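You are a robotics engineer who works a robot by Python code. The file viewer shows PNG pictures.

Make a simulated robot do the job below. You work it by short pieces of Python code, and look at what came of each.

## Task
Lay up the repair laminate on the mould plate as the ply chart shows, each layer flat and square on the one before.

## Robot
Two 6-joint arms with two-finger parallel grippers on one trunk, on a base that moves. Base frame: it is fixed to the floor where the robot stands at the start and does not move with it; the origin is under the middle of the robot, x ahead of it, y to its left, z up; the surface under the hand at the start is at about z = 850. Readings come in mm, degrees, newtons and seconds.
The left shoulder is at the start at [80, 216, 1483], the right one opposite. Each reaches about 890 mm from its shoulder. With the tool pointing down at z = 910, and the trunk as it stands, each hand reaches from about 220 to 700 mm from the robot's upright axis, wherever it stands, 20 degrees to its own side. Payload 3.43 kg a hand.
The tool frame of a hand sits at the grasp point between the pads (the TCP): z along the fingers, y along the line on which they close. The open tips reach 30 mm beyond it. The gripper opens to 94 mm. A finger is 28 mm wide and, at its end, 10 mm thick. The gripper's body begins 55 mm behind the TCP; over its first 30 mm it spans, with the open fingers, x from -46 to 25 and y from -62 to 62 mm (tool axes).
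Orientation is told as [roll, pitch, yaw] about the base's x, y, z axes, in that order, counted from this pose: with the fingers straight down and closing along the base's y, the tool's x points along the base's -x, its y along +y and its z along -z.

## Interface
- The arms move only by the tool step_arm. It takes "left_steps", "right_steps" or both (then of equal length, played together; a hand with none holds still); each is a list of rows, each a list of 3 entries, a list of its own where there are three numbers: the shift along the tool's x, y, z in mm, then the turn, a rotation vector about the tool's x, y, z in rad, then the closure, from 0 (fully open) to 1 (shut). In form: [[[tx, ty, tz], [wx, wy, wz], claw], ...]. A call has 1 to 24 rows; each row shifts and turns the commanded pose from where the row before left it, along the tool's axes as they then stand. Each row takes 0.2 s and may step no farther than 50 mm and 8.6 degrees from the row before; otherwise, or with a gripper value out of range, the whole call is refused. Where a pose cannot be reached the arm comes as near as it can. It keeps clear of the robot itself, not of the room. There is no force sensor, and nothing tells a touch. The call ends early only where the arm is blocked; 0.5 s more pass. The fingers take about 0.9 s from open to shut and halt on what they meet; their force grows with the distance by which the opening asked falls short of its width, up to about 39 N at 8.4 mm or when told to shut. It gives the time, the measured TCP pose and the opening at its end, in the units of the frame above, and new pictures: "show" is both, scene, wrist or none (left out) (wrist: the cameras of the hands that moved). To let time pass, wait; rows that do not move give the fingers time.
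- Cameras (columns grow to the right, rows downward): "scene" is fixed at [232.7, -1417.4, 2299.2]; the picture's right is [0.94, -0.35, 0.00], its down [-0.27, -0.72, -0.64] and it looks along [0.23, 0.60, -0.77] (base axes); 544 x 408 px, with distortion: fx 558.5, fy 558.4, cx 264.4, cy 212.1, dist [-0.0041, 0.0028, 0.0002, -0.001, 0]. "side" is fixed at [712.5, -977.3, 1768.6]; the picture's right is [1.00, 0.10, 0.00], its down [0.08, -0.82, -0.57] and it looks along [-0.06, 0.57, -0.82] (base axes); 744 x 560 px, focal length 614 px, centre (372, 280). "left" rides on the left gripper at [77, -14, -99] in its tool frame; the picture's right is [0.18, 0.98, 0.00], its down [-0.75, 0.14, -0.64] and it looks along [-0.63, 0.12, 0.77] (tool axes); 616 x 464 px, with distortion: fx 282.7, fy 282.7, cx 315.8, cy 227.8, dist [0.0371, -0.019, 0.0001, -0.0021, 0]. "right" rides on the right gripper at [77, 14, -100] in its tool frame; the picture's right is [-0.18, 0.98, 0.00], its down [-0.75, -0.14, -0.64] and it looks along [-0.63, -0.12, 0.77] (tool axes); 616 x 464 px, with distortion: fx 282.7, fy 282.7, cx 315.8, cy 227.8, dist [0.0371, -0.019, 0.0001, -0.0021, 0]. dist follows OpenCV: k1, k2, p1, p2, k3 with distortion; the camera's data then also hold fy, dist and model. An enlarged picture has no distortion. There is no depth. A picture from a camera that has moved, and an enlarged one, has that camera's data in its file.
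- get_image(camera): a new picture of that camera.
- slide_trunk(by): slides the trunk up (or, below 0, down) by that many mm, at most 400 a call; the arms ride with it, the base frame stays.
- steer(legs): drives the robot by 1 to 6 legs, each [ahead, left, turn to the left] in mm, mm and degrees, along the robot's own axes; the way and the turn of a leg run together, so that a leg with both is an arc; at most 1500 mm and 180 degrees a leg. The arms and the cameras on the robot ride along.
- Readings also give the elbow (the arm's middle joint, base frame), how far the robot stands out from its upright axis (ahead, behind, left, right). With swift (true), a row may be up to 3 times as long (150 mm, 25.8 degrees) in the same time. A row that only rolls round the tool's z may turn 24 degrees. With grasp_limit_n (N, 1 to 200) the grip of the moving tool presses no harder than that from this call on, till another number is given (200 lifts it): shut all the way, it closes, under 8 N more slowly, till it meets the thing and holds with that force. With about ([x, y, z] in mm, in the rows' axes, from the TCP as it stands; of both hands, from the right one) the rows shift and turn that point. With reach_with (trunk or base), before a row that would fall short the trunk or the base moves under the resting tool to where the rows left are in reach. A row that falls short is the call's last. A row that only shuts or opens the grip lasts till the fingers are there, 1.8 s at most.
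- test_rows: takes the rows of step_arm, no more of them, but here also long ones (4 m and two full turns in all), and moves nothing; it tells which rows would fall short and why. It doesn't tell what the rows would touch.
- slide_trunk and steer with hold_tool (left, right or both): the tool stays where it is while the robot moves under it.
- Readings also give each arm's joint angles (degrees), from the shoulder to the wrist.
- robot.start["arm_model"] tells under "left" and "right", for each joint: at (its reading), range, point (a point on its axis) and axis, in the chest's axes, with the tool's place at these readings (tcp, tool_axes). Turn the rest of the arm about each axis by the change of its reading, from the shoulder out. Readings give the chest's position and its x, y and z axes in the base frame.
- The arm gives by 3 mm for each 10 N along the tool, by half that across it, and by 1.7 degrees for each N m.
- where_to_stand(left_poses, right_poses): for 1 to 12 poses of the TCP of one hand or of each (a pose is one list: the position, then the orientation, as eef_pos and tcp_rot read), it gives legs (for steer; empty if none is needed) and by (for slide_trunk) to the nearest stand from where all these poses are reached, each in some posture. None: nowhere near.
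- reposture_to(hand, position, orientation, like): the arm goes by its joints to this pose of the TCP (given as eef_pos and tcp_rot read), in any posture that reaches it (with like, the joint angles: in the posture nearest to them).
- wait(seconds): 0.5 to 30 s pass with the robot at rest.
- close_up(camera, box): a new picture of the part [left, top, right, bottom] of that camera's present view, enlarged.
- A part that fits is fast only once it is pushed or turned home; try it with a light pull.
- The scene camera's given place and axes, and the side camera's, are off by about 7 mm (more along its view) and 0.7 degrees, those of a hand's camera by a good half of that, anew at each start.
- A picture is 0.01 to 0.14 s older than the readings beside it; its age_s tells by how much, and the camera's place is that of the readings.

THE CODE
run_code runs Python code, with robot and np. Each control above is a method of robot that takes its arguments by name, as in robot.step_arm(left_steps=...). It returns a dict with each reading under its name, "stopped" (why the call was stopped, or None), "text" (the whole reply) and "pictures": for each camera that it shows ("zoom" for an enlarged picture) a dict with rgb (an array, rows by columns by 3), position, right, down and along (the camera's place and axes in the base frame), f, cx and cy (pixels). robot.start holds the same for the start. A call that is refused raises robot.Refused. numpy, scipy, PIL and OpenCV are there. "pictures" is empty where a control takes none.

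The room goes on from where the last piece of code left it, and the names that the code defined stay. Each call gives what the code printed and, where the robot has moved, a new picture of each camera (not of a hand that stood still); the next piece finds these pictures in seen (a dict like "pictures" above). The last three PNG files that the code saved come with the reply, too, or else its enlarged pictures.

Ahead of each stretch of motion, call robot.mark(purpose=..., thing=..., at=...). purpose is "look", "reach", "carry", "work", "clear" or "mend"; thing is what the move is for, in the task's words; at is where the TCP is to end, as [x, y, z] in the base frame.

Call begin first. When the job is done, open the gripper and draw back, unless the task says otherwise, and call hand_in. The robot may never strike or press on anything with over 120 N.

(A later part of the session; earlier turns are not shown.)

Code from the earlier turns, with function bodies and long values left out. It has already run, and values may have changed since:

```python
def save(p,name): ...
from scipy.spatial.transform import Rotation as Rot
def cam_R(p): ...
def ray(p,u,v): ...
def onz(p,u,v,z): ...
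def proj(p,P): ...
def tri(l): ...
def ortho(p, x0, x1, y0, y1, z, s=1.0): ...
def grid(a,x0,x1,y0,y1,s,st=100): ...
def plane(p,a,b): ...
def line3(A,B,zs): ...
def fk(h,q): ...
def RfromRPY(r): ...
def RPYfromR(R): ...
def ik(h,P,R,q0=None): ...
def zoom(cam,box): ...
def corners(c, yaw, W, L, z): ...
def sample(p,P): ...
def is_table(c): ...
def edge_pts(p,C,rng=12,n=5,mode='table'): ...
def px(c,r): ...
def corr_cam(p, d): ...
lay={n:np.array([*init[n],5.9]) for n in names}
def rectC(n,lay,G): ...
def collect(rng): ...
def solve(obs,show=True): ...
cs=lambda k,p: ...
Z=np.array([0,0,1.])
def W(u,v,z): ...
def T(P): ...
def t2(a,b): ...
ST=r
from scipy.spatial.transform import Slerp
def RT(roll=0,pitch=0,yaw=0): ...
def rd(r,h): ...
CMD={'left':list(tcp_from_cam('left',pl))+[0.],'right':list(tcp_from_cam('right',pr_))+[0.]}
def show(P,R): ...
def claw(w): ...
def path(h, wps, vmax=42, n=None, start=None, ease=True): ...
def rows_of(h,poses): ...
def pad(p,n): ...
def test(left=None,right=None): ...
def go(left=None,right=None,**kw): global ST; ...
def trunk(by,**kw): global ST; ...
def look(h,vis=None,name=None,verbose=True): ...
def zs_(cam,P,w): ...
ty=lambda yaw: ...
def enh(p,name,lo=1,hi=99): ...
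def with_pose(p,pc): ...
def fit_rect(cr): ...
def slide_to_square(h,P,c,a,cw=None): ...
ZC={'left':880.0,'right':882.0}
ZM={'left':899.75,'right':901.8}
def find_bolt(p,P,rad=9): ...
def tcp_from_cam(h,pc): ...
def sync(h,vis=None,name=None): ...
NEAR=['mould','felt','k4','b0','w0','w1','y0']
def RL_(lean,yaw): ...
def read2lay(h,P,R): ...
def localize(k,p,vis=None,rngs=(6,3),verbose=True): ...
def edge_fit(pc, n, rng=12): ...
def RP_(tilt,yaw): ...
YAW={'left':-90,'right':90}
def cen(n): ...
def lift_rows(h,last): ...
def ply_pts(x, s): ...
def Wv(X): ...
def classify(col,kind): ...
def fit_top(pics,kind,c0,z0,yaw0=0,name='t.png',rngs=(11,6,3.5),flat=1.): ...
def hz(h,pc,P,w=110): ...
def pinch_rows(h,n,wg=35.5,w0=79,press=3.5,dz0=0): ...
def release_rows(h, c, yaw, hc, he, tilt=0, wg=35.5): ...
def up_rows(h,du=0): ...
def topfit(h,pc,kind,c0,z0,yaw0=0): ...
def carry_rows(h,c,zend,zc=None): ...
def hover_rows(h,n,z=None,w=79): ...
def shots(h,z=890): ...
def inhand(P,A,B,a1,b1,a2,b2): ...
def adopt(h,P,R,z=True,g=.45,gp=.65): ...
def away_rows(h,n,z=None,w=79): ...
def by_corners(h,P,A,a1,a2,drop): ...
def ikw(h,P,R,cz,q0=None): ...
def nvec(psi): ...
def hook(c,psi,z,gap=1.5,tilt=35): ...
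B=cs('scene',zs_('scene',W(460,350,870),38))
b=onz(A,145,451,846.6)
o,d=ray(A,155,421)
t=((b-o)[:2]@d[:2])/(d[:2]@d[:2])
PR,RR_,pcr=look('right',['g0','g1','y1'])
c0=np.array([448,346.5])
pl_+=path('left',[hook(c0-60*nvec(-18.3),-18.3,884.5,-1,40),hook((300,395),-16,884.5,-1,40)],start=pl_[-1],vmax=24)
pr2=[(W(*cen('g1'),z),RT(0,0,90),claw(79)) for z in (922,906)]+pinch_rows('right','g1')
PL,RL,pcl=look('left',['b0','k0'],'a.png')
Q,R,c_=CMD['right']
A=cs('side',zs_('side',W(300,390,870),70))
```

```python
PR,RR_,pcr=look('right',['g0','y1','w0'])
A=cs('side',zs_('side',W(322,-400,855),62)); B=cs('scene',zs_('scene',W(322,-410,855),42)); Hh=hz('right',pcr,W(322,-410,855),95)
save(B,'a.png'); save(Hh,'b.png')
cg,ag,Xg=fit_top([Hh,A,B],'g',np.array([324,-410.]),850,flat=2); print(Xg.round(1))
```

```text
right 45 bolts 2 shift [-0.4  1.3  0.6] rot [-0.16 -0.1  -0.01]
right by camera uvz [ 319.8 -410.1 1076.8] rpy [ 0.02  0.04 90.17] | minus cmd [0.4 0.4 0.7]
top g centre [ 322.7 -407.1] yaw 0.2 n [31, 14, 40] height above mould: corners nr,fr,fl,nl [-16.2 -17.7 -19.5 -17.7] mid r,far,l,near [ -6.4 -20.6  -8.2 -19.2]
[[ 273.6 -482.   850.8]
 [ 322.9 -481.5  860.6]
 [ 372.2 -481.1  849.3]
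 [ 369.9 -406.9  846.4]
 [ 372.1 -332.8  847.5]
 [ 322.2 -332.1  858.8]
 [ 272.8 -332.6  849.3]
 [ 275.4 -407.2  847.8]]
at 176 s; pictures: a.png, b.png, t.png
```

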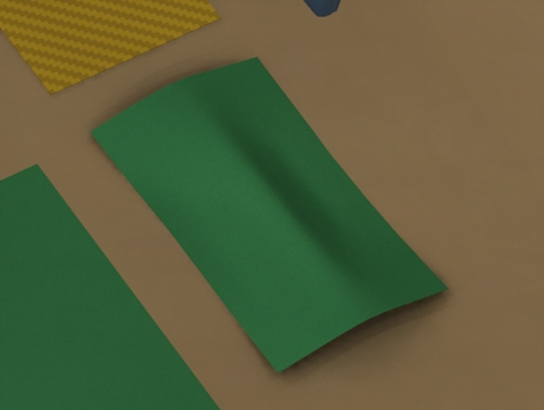

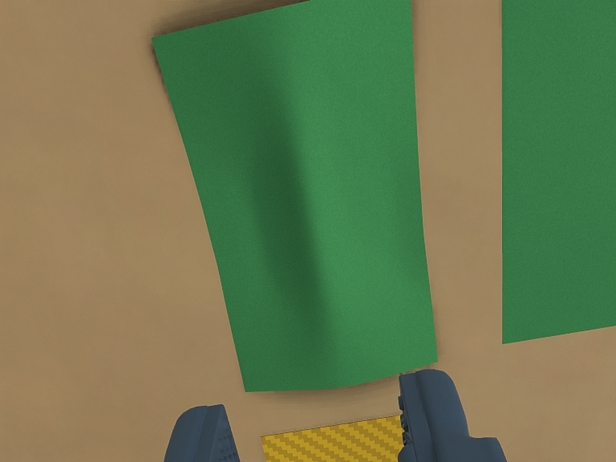

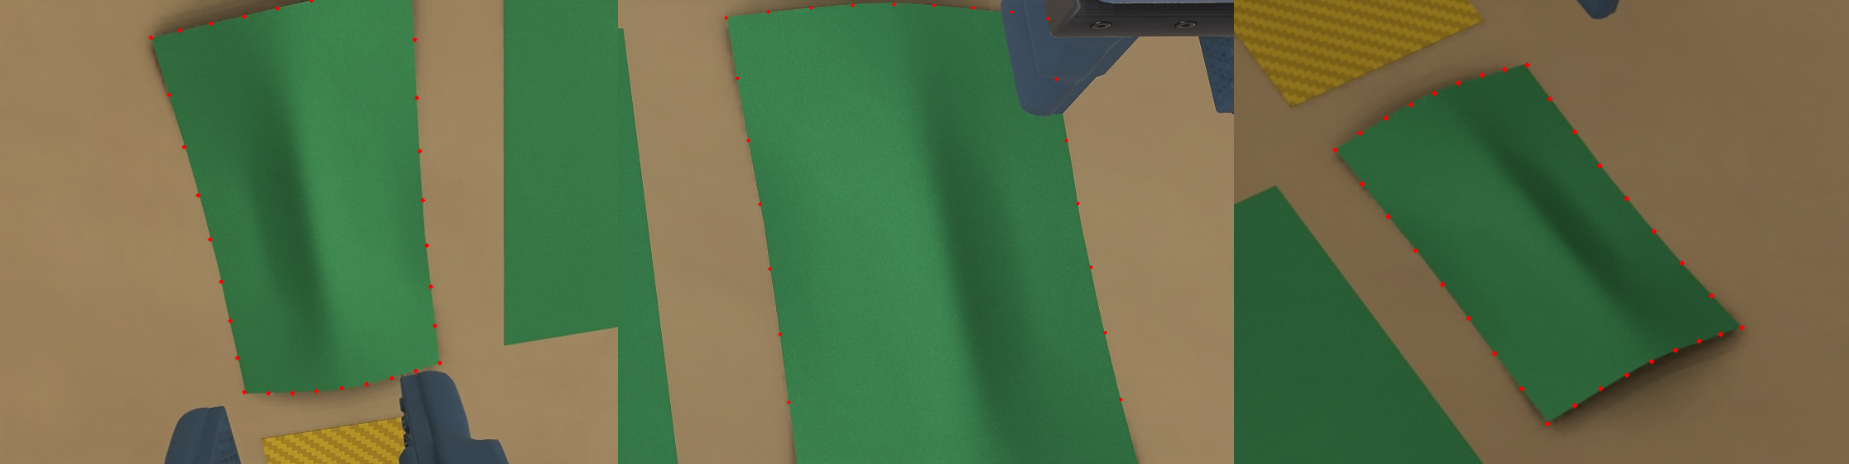

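```python
lay['g1']=np.r_[W(*cg,0)[:2],5.85+ag]
adopt('right',PR,RR_,gp=.8); P,R=read2lay('left',*rd(ST,'left')); adopt('left',P,R,gp=.5)
robot.mark(purpose='work',thing='honeycomb core',at=[float(x) for x in hook((60,411),0,885,-1,40)[0]])
pl_=path('left',[hook((255,408),-10,884.5,-1,40),hook((195,413),-2,884.5,-1,40),hook((60,413),0,884.5,-1,40)],vmax=30)
pr2=path('right',[(W(*cg,958),RT(0,0,90),claw(72))],n=len(pl_))
test(pl_,pr2); go(pl_,pr2)
robot.mark(purpose='reach',thing='honeycomb core',at=[float(x) for x in W(60,500,882)])
pl_=[(W(116,413,892),RT(0,-40,0),claw(70))]
Rm_=Slerp([0,1],Rot.from_matrix([RT(0,-40,0),RT(0,0,-90)]))
pl_+=path('left',[(W(118,425,935),Rm_(.15).as_matrix()),(W(60,512,968),RT(0,0,-90),claw(60))],start=pl_[-1],vmax=52)
go(left=pl_); trunk(-50)
PR,RR_,pcr=look('right',['g0','y1'],'a.png'); PL,RL,pcl=look('left',['k0','k4','felt','b0'],'b.png')
A=cs('side',zs_('side',W(60,400,860),70)); save(A,'c.png')
```

```text
every row is in reach
left t 178.6 cmd [109.  413.  884.5] read uvz [105.  414.  885.6] rpy [ -0.2  -40.2    0.45] w 69.6 q [45.6, -10.8, 0.0, 93.5, 33.2, -56.9, -57.2] trunk 26.0
right t 178.6 cmd [ 322.7 -407.1  958. ] read uvz [ 322.4 -403.7  957.6] rpy [-0.1  -0.1  90.25] w 71.2 q [18.9, 41.0, 0.0, 43.2, 0.1, -84.1, -109.3] trunk 26.0
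left t 182.5 cmd [ 60. 512. 968.] read uvz [ 53.9 513.7 969.5] rpy [  0.1   -0.1  -89.55] w 60.6 q [47.3, 8.3, 0.0, 96.6, 0.1, -104.8, -136.7] trunk 26.0
trunk moved -50.0 None
right 14 bolts 0 shift [ 0.6 -0.   0.2] rot [ 0.02 -0.05  0.01]
right by camera uvz [ 320.1 -407.5  909.4] rpy [-0.19 -0.04 89.82] | minus cmd [-2.6 -0.3  1.4]
left 10 bolts 0 shift [ 0.1 -0.6  0.3] rot [-0.03 -0.02 -0.03]
left by camera uvz [ 59.3 512.9 919.3] rpy [  0.17  -0.03 -89.88] | minus cmd [-0.7  0.9  1.3]
at 184 s; pictures: scene, right, left, side, a.png, b.png, c.png
```

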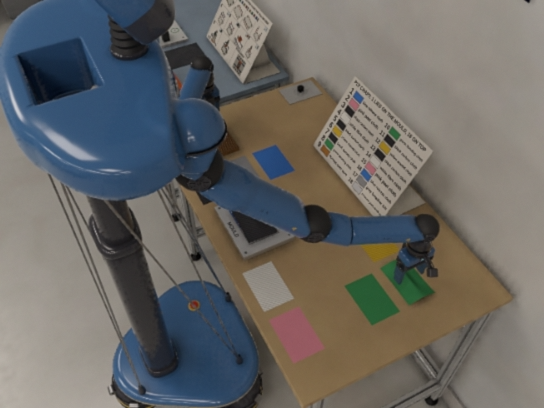

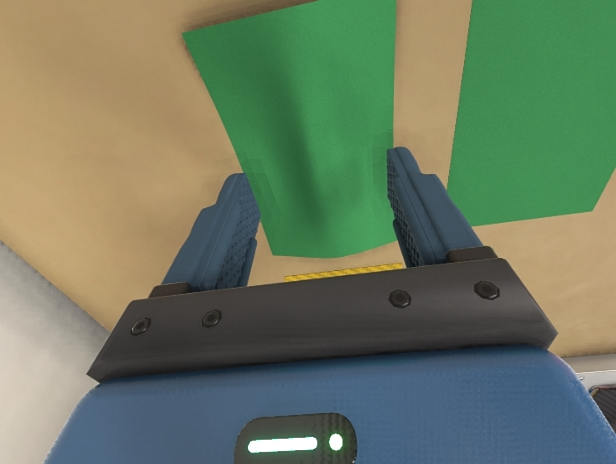

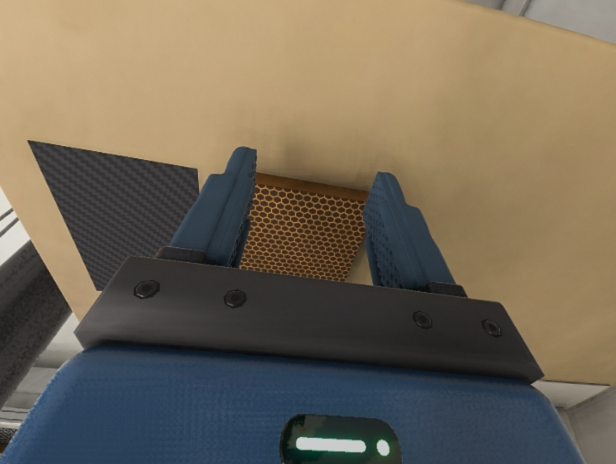

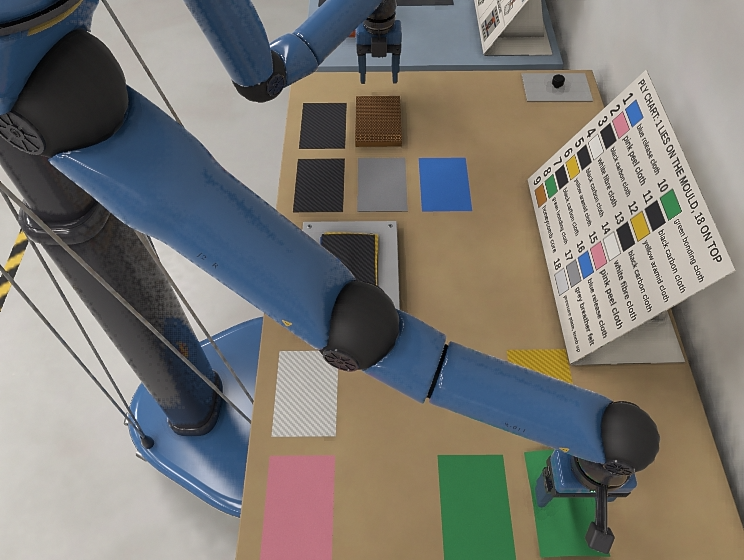

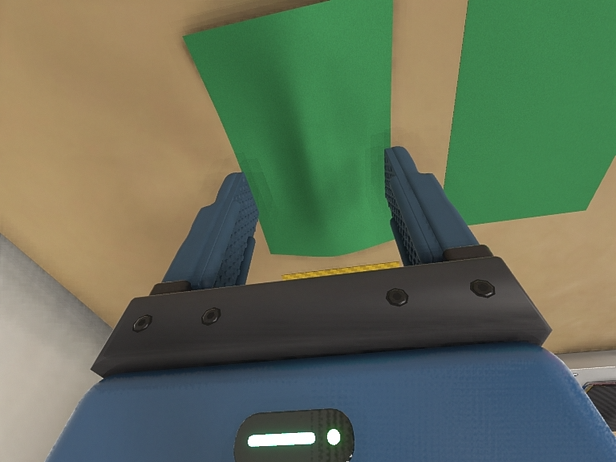

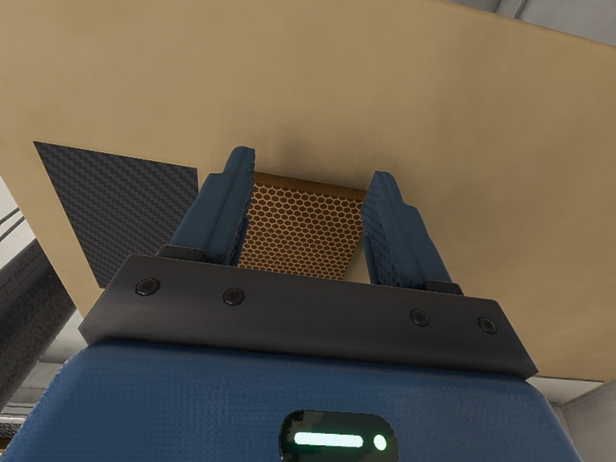

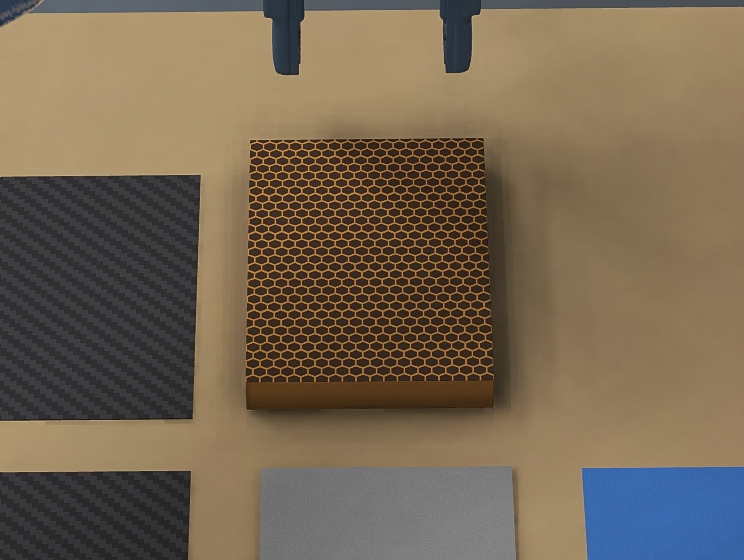

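```python
import inspect
for k in lay: print(k, lay[k], np.round(cen(k),1))
print(NEAR, T(PR), cg)
save(robot.get_image(camera='side')['pictures']['side'],'a.png')
save(zoom('right',[0,0,616,464]),'b.png')
save(cs('side',zs_('side',W(0,0,880),75)),'c.png')
```

```text
k0 [490.31913877  65.90480725   5.85265309] [-65. 410.]
k4 [ 508.69801007 -113.33810503    5.82147795] [-65.  229.8]
felt [ 636.02544895 -100.39732242    5.80512713] [ 62.9 229.7]
b0 [763.59312873 -87.2614193    5.83014152] [191.2 229.8]
w0 [ 555.46923778 -570.91323075    5.8447411 ] [ -65.1 -230.1]
y1 [ 938.05591532 -531.79847707    5.87999469] [ 319.4 -230.2]
p0 [ 573.74946908 -750.3366439     5.82847568] [ -65.2 -410.5]
g0 [ 828.80280851 -724.2893773     5.85147966] [ 191.1 -410.5]
mould [ 596.82087428 -335.36225619    5.8301401 ] [0. 0.]
g1 [ 959.3287712  -707.48500743    6.04349444] [ 322.7 -407.1]
['mould', 'felt', 'k4', 'b0', 'w0', 'w1', 'y0'] [ 320.1228909  -407.45116651  909.39580008] [ 322.69159828 -407.13320882]
at 184 s; pictures: a.png, b.png, c.png
```

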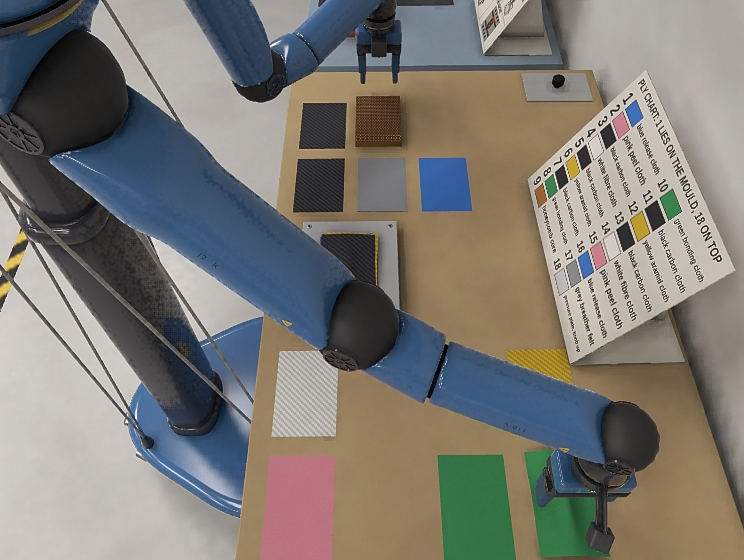

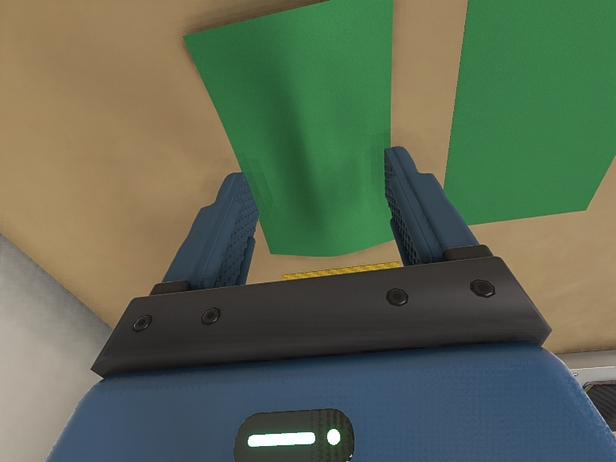

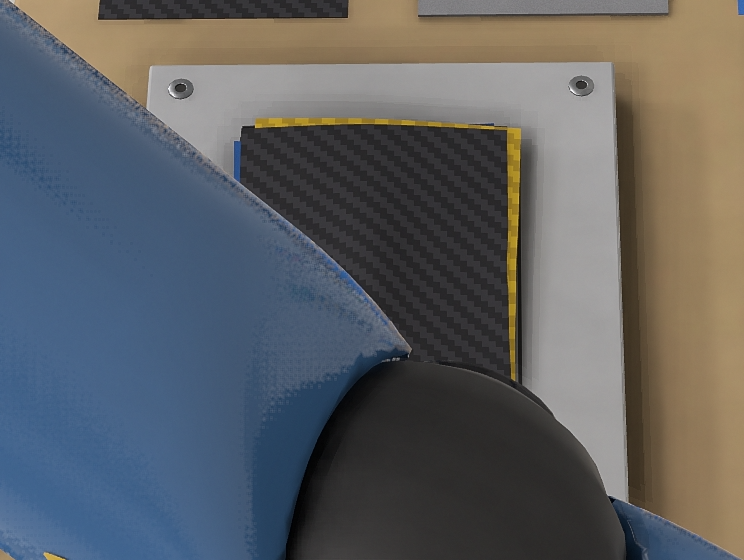

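```python
adopt('right',PR,RR_,gp=.8)
h='right'; c=cen('g1'); Ry=RT(0,0,YAW[h]+lay['g1'][2]-5.85); zc=ZC[h]
press=3.5
rows=[(W(*c,zc+dz),Ry,claw(w)) for dz,w in ((12,72),(3,72),(-2,72),(-press,72),(-press+.1,62),(-press+.3,50),(-press+.5,38),(-press+.6,27),(-press+.6,20),(-press+.6,19))]
rows+=lift_rows(h,rows[-1])
Q,R,c_=rows[-1]
rows+=[(Q+12*Z+W(-8,4,0)-W(0,0,0),R,c_)]
robot.mark(purpose='reach',thing='green bonding cloth (ply 8)',at=list(map(float,rows[9][0])))
go(right=rows)
P,R,pc=look('right',['g0','y1'],'a.png')
A=cs('side',zs_('side',W(*c,880),75)); save(A,'b.png'); B=cs('scene',zs_('scene',W(*c,880),48)); save(B,'c.png')
```

```text
right t 190.0 cmd [ 314.7 -403.1  919.1] read uvz [ 315.5 -398.8  916.9] rpy [ 0.    0.   90.75] w 18.7 q [18.6, 38.5, 0.0, 49.1, 0.0, -87.6, -109.5] trunk 76.0
right 11 bolts 0 shift [-0.4 -0.4  0.1] rot [-0.01 -0.    0.05]
right by camera uvz [ 314.4 -402.9  918. ] rpy [ 0.07 -0.01 90.29] | minus cmd [-0.3  0.2 -1.1]
at 190 s; pictures: scene, right, side, a.png, b.png, c.png
```

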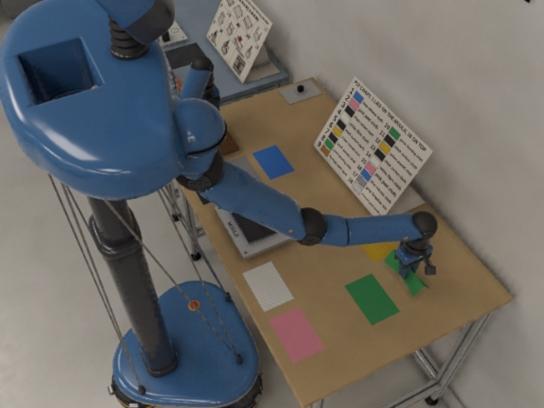

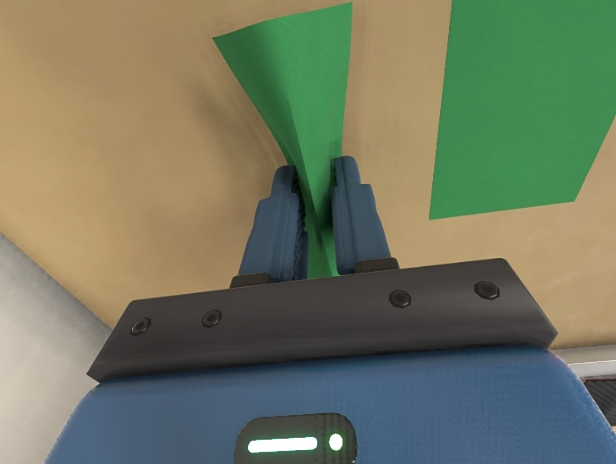

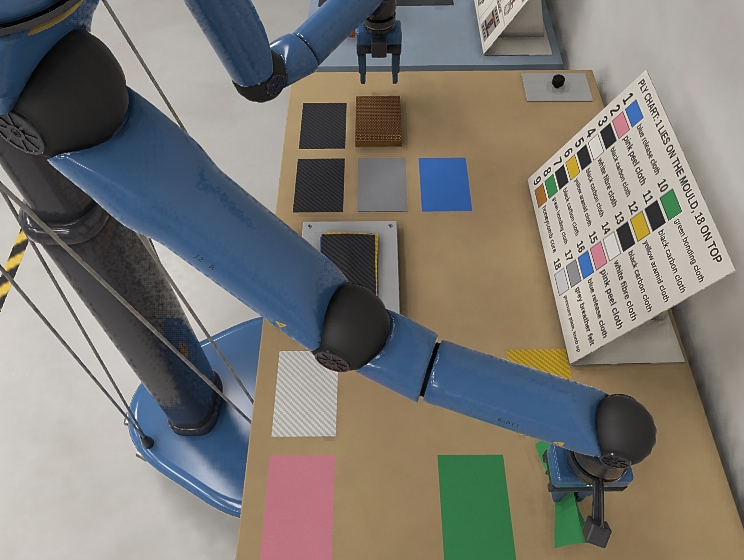

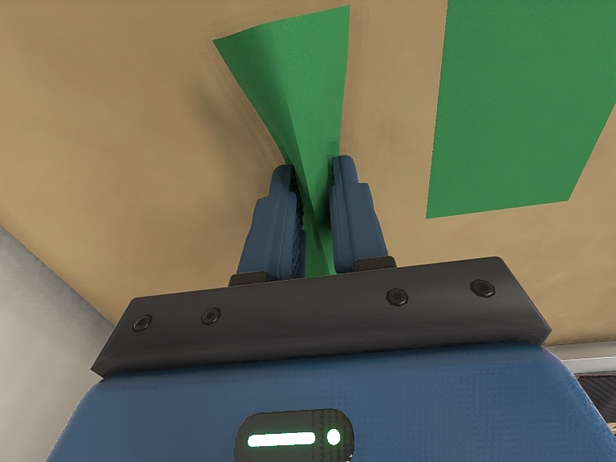

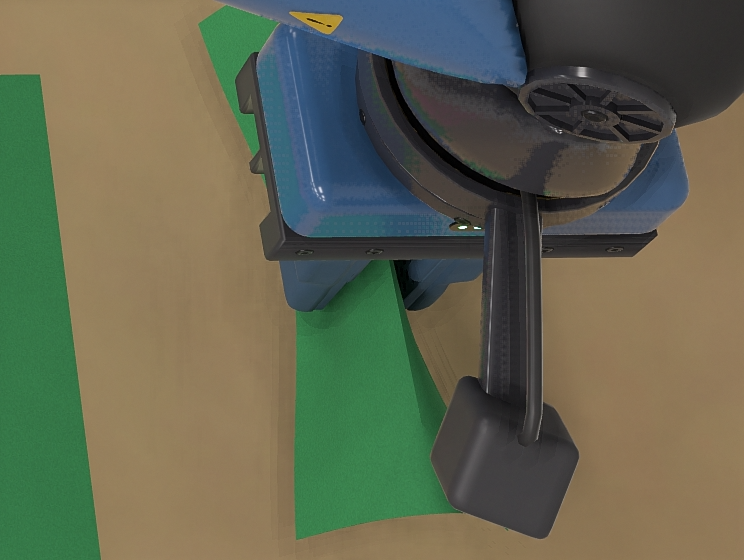

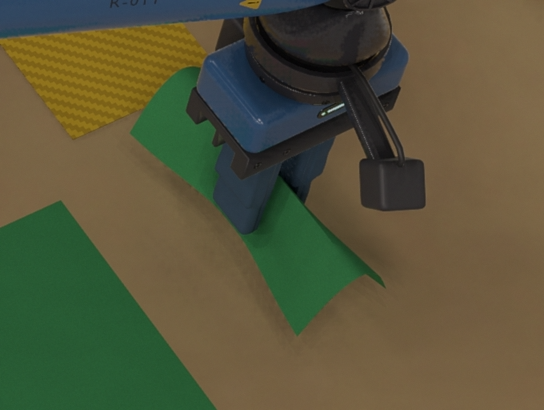

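```python
print('near right corner',T(tri([(pc,350,4),(A,296,539),(B,297,335)]))-T(P))
print('far right corner',T(tri([(pc,212,40),(B,385,288)]))-T(P))
print('near left corner',T(tri([(A,198,24),(B,131,132)]))-T(P))
lay.pop('g1',None)
h='right'; t=T(CMD[h][0]); d=-t[:2]/np.linalg.norm(t[:2])
rows=path(h,[(W(t[0]+50*d[0],t[1]+50*d[1],942),RT(0,0,90)),(W(-60*d[0],-60*d[1],957),),(W(0,0,941),)],vmax=42)
print(len(rows)); print(test(right=rows[:24]))
robot.mark(purpose='carry',thing='green bonding cloth (ply 8)',at=list(map(float,W(0,0,913))))
go(right=rows)
P,R,pc,A,B=shots('right')
```

```text
near right corner [-25.26158729 -71.90705678 -40.54467286]
far right corner [ 31.65091665 -70.19476574 -38.57784661]
near left corner [-30.71583972  71.48098787 -37.77908621]
15
every row is in reach
None
right t 193.4 cmd [  0.   0. 941.] read uvz [ -2.    4.2 941.4] rpy [ 0.3   0.   90.25] w 18.7 q [-44.5, -5.5, 0.0, 116.2, 0.3, -110.8, -45.8] trunk 76.0
right 17 bolts 1 shift [-0.1 -0.9 -0.4] rot [-0.13 -0.   -0.05]
right by camera uvz [ -0.8   1.8 942.1] rpy [ 0.25  0.02 89.8 ] | minus cmd [-0.8  1.8  1.1]
at 193 s; pictures: scene, right, side, a.png, b.png, c.png
```

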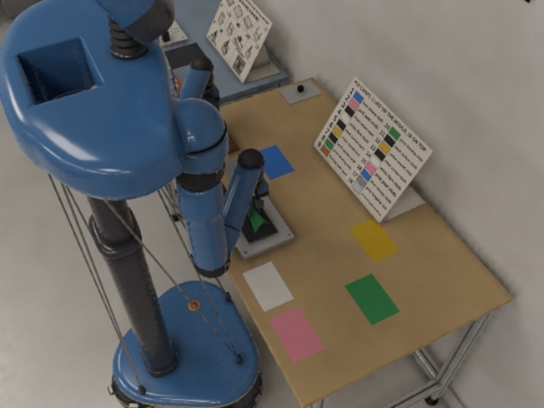

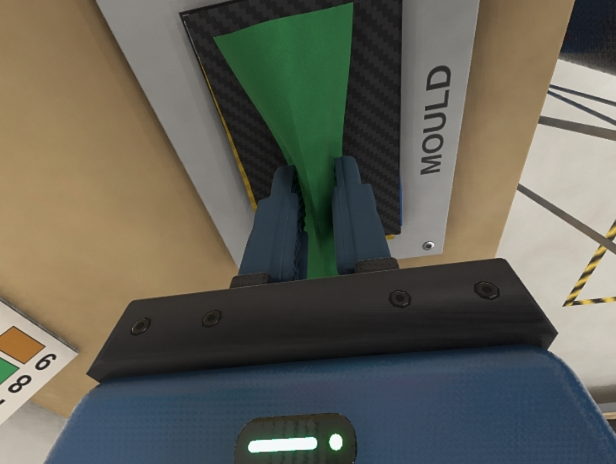

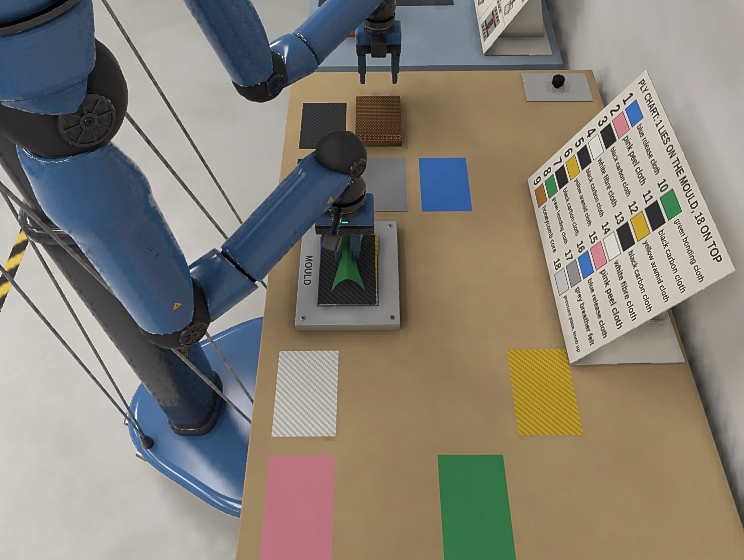

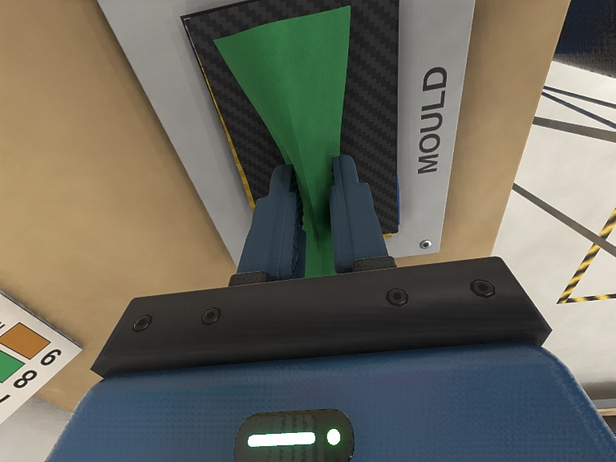

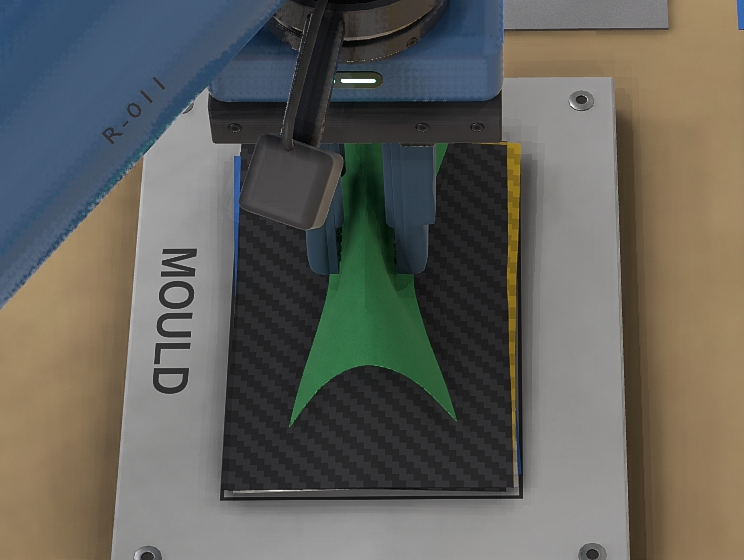

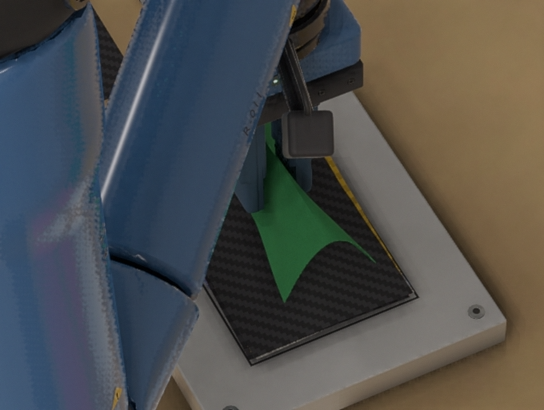

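```python
ya=inhand(P,A,B,(289,428),(286,303),(457,422),(376,264))
adopt('right',P,R)
def release_rows2(h,c,yaw,hc,he,tilt=0,wg=19):
    z0=ZM[h]; Ry=RP_(tilt,YAW[h]+yaw); d=hc-he
    return [(W(c[0]+32*np.sin(np.radians(tilt)),c[1],z0+z),Ry,claw(w)) for z,w in ((hc+11,wg),(hc+4.5,wg),(hc+2.5,wg+8),(hc+2,wg+19),(hc+2,wg+30),(hc+1.8,wg+41),(hc+1.6-.2*d,wg+52),(hc+1.5-.4*d,wg+63),(hc+1.5-.6*d,90),(he+1.5+.15*d,90),(he+1.8,90))]
rows=release_rows2('right',(0,0),-1.5,13.5,9,.7)
robot.mark(purpose='carry',thing='green bonding cloth (ply 8)',at=list(map(float,rows[-1][0])))
go(right=rows)
Q,R_,c_=CMD['right']; t=T(Q); Ry=RT(0,0,90)
rows=[(Q+4*Z,R_,c_),(Q+14*Z,R_,c_),(W(t[0],t[1]-4,t[2]+30),Ry,claw(85)),(W(t[0],t[1]-12,t[2]+42),Ry,claw(75)),(W(t[0],t[1]-16,t[2]+46),Ry,claw(70))]
robot.mark(purpose='clear',thing='green bonding cloth (ply 8)',at=list(map(float,rows[-1][0])))
go(right=rows)
P,R,pc,A,B=shots('right',885)
```

```text
[-26.3 -72.7 -40.4] [ 31.3 -69.6 -42.2] yaw in hand 2.0
right t 195.9 cmd [  0.4  -0.  912.6] read uvz [  1.1  -0.8 912.5] rpy [ 0.9  -0.3  88.95] w 90.3 q [-43.4, -6.5, 0.0, 111.9, 0.8, -105.9, -45.4] trunk 76.0
right t 197.2 cmd [  0.4 -16.  958.6] read uvz [ -1.  -15.5 956.8] rpy [-0.    0.1  90.35] w 70.0 q [-41.8, -6.8, 0.0, 120.5, 0.1, -113.7, -48.5] trunk 76.0
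right 13 bolts 0 shift [-0.7 -0.1  0.3] rot [0.01 0.   0.06]
right by camera uvz [  0.  -17.4 958.4] rpy [ 0.09 -0.   89.8 ] | minus cmd [-0.4 -1.4 -0.2]
at 197 s; pictures: scene, right, side, a.png, b.png, c.png
```

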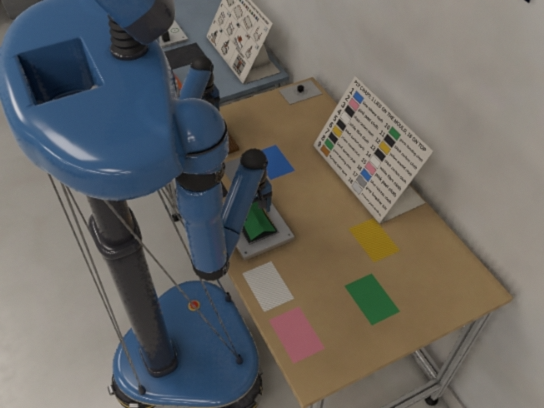

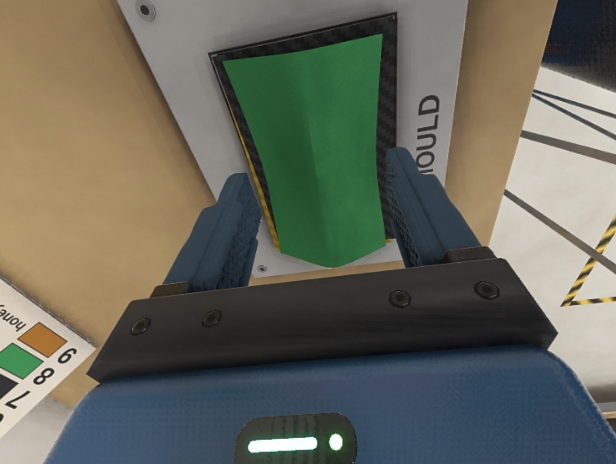

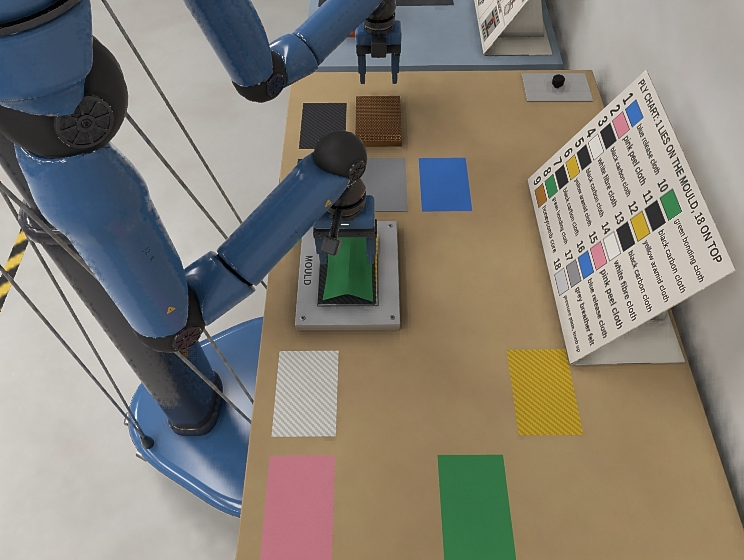

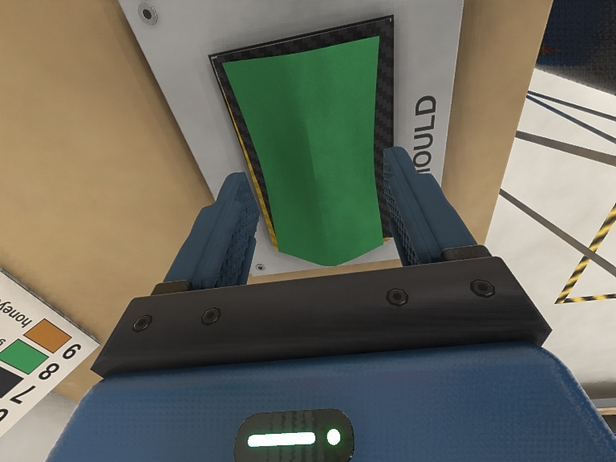

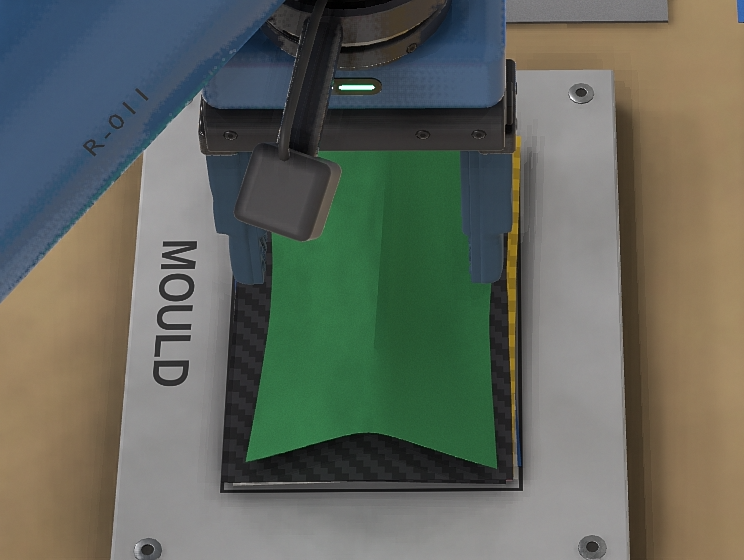

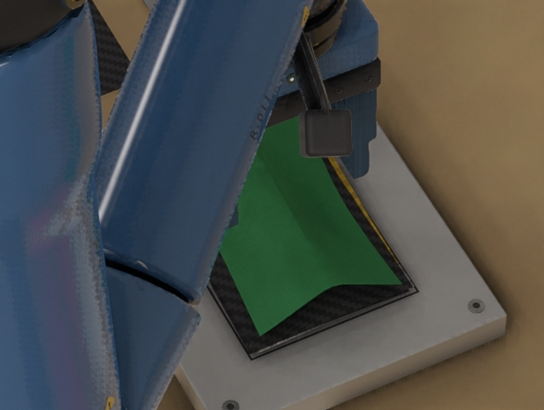

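```python
for n,obs in (('near-right',[(pc,379,36),(A,246,461),(B,260,336)]),('far-right',[(pc,223,63),(A,497,468),(B,402,285)]),('ridge right',[(A,369,432),(B,334,285)])):
    print(n,T(tri(obs)).round(1))
for n,px in (('near-left',(383,243)),('far-left',(279,250))):
    print(n,[T(onz(pc,px,z)).round(1) if False else None for z in (880,)])
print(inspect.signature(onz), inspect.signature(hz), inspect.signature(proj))
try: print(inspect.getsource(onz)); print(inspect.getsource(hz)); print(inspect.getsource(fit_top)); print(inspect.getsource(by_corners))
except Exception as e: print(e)
```

```text
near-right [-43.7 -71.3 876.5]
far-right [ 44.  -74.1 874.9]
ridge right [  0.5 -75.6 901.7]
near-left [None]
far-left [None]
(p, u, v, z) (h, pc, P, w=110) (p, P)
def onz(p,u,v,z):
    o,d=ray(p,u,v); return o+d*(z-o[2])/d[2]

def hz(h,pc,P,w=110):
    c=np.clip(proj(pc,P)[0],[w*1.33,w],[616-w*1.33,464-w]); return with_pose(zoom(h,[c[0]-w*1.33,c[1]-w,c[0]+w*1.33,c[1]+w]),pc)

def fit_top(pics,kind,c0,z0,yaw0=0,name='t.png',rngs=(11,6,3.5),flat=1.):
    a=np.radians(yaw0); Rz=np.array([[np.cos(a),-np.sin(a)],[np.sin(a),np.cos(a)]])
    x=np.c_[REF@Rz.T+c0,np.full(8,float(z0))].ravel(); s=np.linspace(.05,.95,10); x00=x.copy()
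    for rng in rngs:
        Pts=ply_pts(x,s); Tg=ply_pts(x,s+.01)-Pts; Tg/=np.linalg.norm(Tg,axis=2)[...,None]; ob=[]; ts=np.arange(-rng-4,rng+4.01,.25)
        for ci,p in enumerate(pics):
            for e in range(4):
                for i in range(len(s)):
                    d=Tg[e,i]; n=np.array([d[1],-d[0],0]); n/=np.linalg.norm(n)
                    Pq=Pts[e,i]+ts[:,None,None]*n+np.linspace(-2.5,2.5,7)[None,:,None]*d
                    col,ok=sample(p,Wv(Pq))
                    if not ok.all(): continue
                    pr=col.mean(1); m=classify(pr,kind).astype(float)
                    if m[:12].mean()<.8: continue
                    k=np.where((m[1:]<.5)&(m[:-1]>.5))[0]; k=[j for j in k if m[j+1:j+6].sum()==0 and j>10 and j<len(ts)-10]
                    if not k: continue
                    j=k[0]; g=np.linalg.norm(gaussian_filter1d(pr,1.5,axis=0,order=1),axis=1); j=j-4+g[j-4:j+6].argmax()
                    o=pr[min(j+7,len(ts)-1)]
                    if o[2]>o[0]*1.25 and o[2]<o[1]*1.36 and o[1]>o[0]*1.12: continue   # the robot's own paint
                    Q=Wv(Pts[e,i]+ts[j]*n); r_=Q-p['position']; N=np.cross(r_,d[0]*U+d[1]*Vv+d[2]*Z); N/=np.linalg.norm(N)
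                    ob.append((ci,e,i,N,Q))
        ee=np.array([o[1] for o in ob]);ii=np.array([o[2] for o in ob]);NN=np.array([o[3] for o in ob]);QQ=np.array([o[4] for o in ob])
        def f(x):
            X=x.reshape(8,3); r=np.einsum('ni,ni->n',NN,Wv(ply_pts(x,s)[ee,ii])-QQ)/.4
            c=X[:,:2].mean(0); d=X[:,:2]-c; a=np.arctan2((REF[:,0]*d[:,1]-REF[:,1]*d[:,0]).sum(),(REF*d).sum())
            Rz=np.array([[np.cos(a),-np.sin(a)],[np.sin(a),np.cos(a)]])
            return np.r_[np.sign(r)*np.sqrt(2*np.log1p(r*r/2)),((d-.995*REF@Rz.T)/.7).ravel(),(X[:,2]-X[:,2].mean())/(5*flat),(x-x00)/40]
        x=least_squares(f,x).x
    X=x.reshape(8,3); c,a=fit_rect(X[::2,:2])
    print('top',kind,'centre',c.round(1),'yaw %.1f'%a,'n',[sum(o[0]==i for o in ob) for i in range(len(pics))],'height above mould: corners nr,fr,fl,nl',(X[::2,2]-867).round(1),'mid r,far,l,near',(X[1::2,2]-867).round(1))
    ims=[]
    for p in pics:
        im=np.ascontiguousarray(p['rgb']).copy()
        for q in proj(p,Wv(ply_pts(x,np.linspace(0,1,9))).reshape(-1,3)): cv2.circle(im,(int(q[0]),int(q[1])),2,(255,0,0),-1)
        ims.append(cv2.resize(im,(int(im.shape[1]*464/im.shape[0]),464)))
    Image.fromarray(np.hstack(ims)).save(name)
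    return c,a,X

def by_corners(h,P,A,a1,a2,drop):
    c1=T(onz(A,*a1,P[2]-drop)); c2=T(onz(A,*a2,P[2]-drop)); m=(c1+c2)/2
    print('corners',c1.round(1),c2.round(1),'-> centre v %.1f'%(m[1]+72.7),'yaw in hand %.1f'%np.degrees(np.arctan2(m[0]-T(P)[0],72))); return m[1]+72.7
at 197 s; pictures: none, as the robot has not moved
```

```python
for n,px in (('near-left',(383,243)),('far-left',(279,250))):
    print(n,[T(onz(pc,*px,z)).round(1) for z in (880,883,886)])
print('ridge left',[T(onz(pc,331,266,z)).round(1) for z in (900,905,910)])
print('ridge mid',[T(onz(A,380,270,z)).round(1) for z in (900,905,910)])
save(hz('right',pc,W(0,20,890),120),'a.png')
```

```text
near-left [array([-41.3,  78. , 880. ]), array([-40.9,  75. , 883. ]), array([-40.4,  72.1, 886. ])]
far-left [array([ 48.6,  70.2, 880. ]), array([ 47.6,  67.4, 883. ]), array([ 46.6,  64.6, 886. ])]
ridge left [array([  4.5,  76.9, 900. ]), array([  3.9,  71.4, 905. ]), array([  3.4,  66. , 910. ])]
ridge mid [array([  2.9,  -5.7, 900. ]), array([  3.1,  -9.4, 905. ]), array([  3.4, -13.1, 910. ])]
at 197 s; pictures: a.png
```

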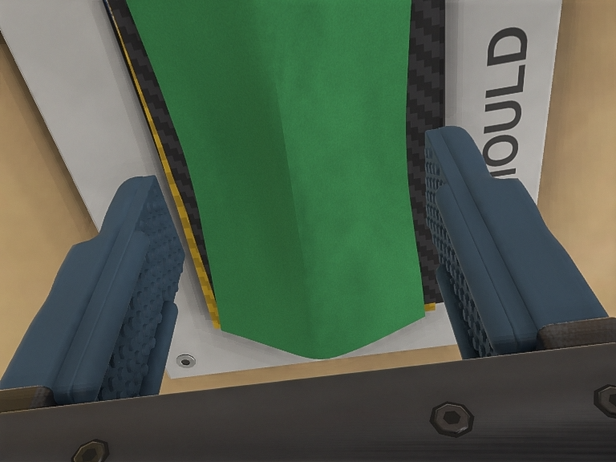

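```python
adopt('right',P,R)
z0=ZM['right']; Ry=RT(0,0,90)
rows=[(W(u,v,z0+z),Ry,claw(w)) for u,v,z,w in ((1.5,-10,56,40),(2.5,-4,52,12),(3,0,46,8),(3,0,37,8),(2.5,0,28,8),(1.5,0,20,8),(1,0,13,8),(1,0,8,8),(1,0,6,8),(1,0,6,8),(1,0,12,8),(1,0,24,8),(1,2,38,8),(1,6,46,8))]
robot.mark(purpose='work',thing='green bonding cloth (ply 8): press flat',at=list(map(float,rows[8][0])))
go(right=rows)
P,R,pc,A,B=shots('right',885)
```

```text
right t 200.4 cmd [  1.    6.  947.8] read uvz [  1.7   5.7 948.6] rpy [ 0.   -0.2  90.55] w 7.6 q [-44.6, -4.8, 0.0, 116.8, 0.2, -111.9, -46.1] trunk 76.0
right 24 bolts 1 shift [0.2 0.5 1.2] rot [ 0.02 -0.18  0.05]
right by camera uvz [  1.3   4.7 949.5] rpy [-0.06 -0.21 90.12] | minus cmd [ 0.3 -1.3  1.7]
at 200 s; pictures: scene, right, side, a.png, b.png, c.png
```

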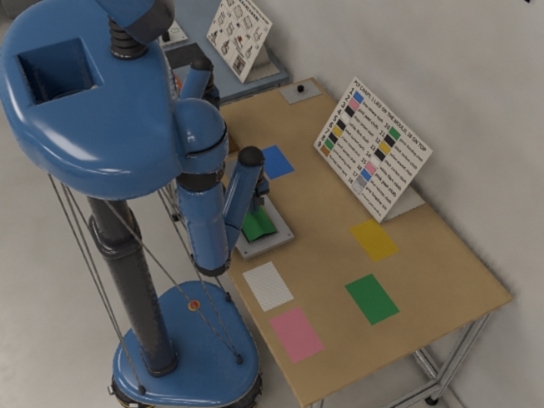

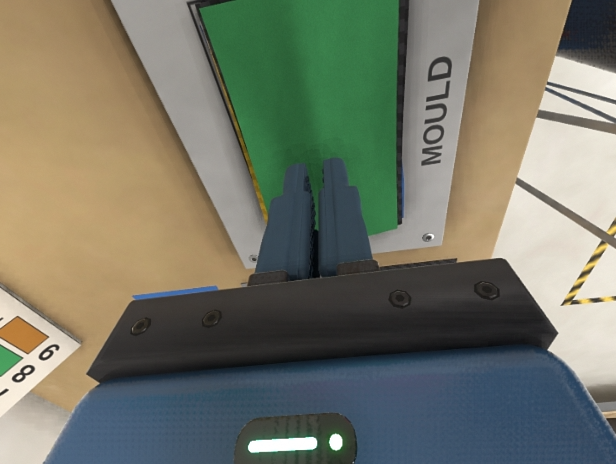

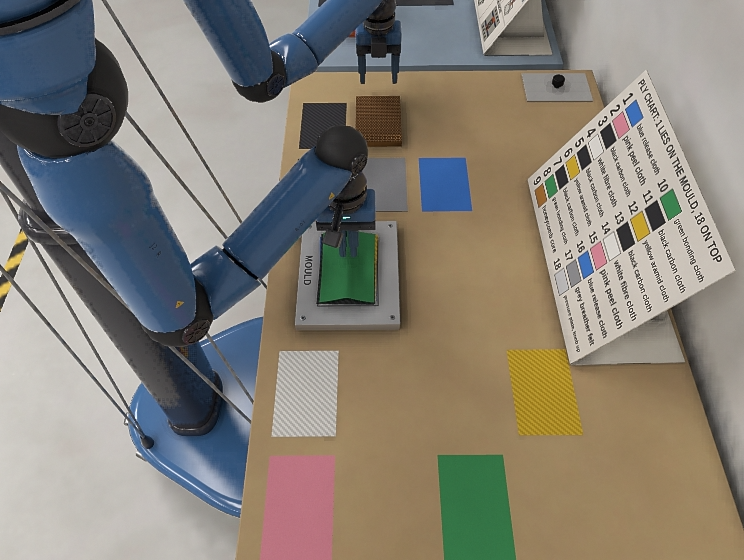

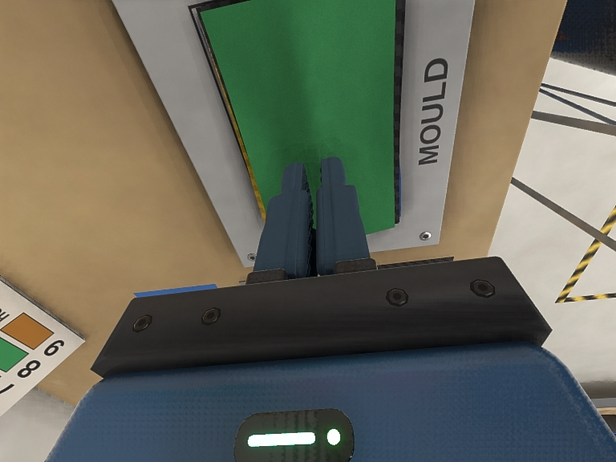

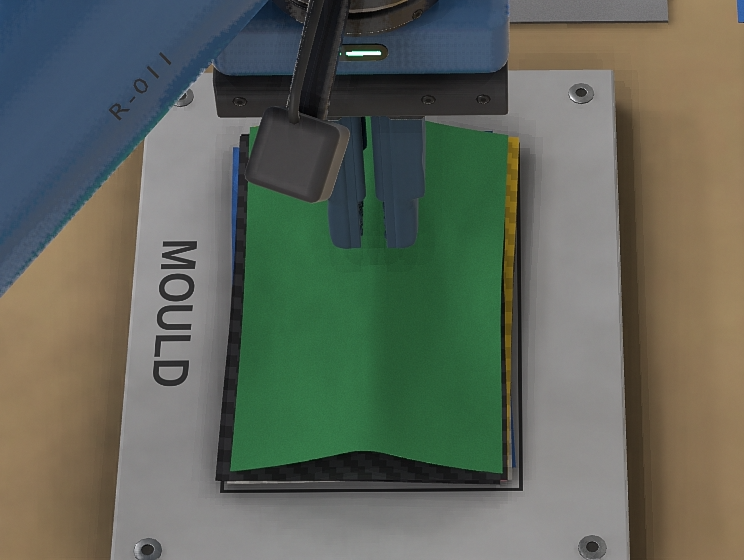

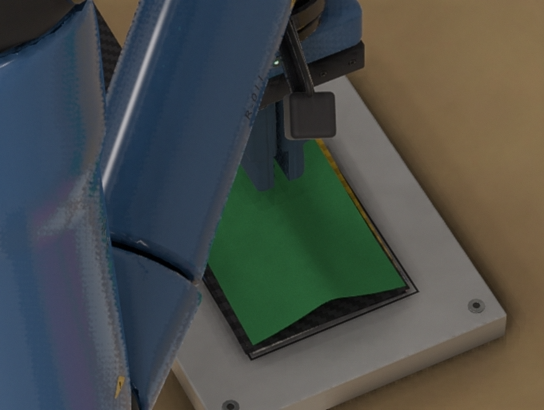

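```python
c,a,X=topfit('right',pc,'g',(0,0),881)
Ac=cs('side',zs_('side',W(60,410,860),55)); save(Ac,'a.png')
pl=zoom('left',[0,0,616,464]); save(pl,'b.png')
for lean in (0,8,12,16,20,25):
    print(lean, ikw('right',W(59,325,885),RL_(lean,90),1432,None) if False else '')
```

```text
top g centre [-0.3  0.2] yaw -0.3 n [18, 32, 22] height above mould: corners nr,fr,fl,nl [ 6.5  4.4  8.8 13.5] mid r,far,l,near [16.   7.7 19.1  8.4]
0 
8 
12 
16 
20 
25 
at 200 s; pictures: t.png, a.png, b.png
```

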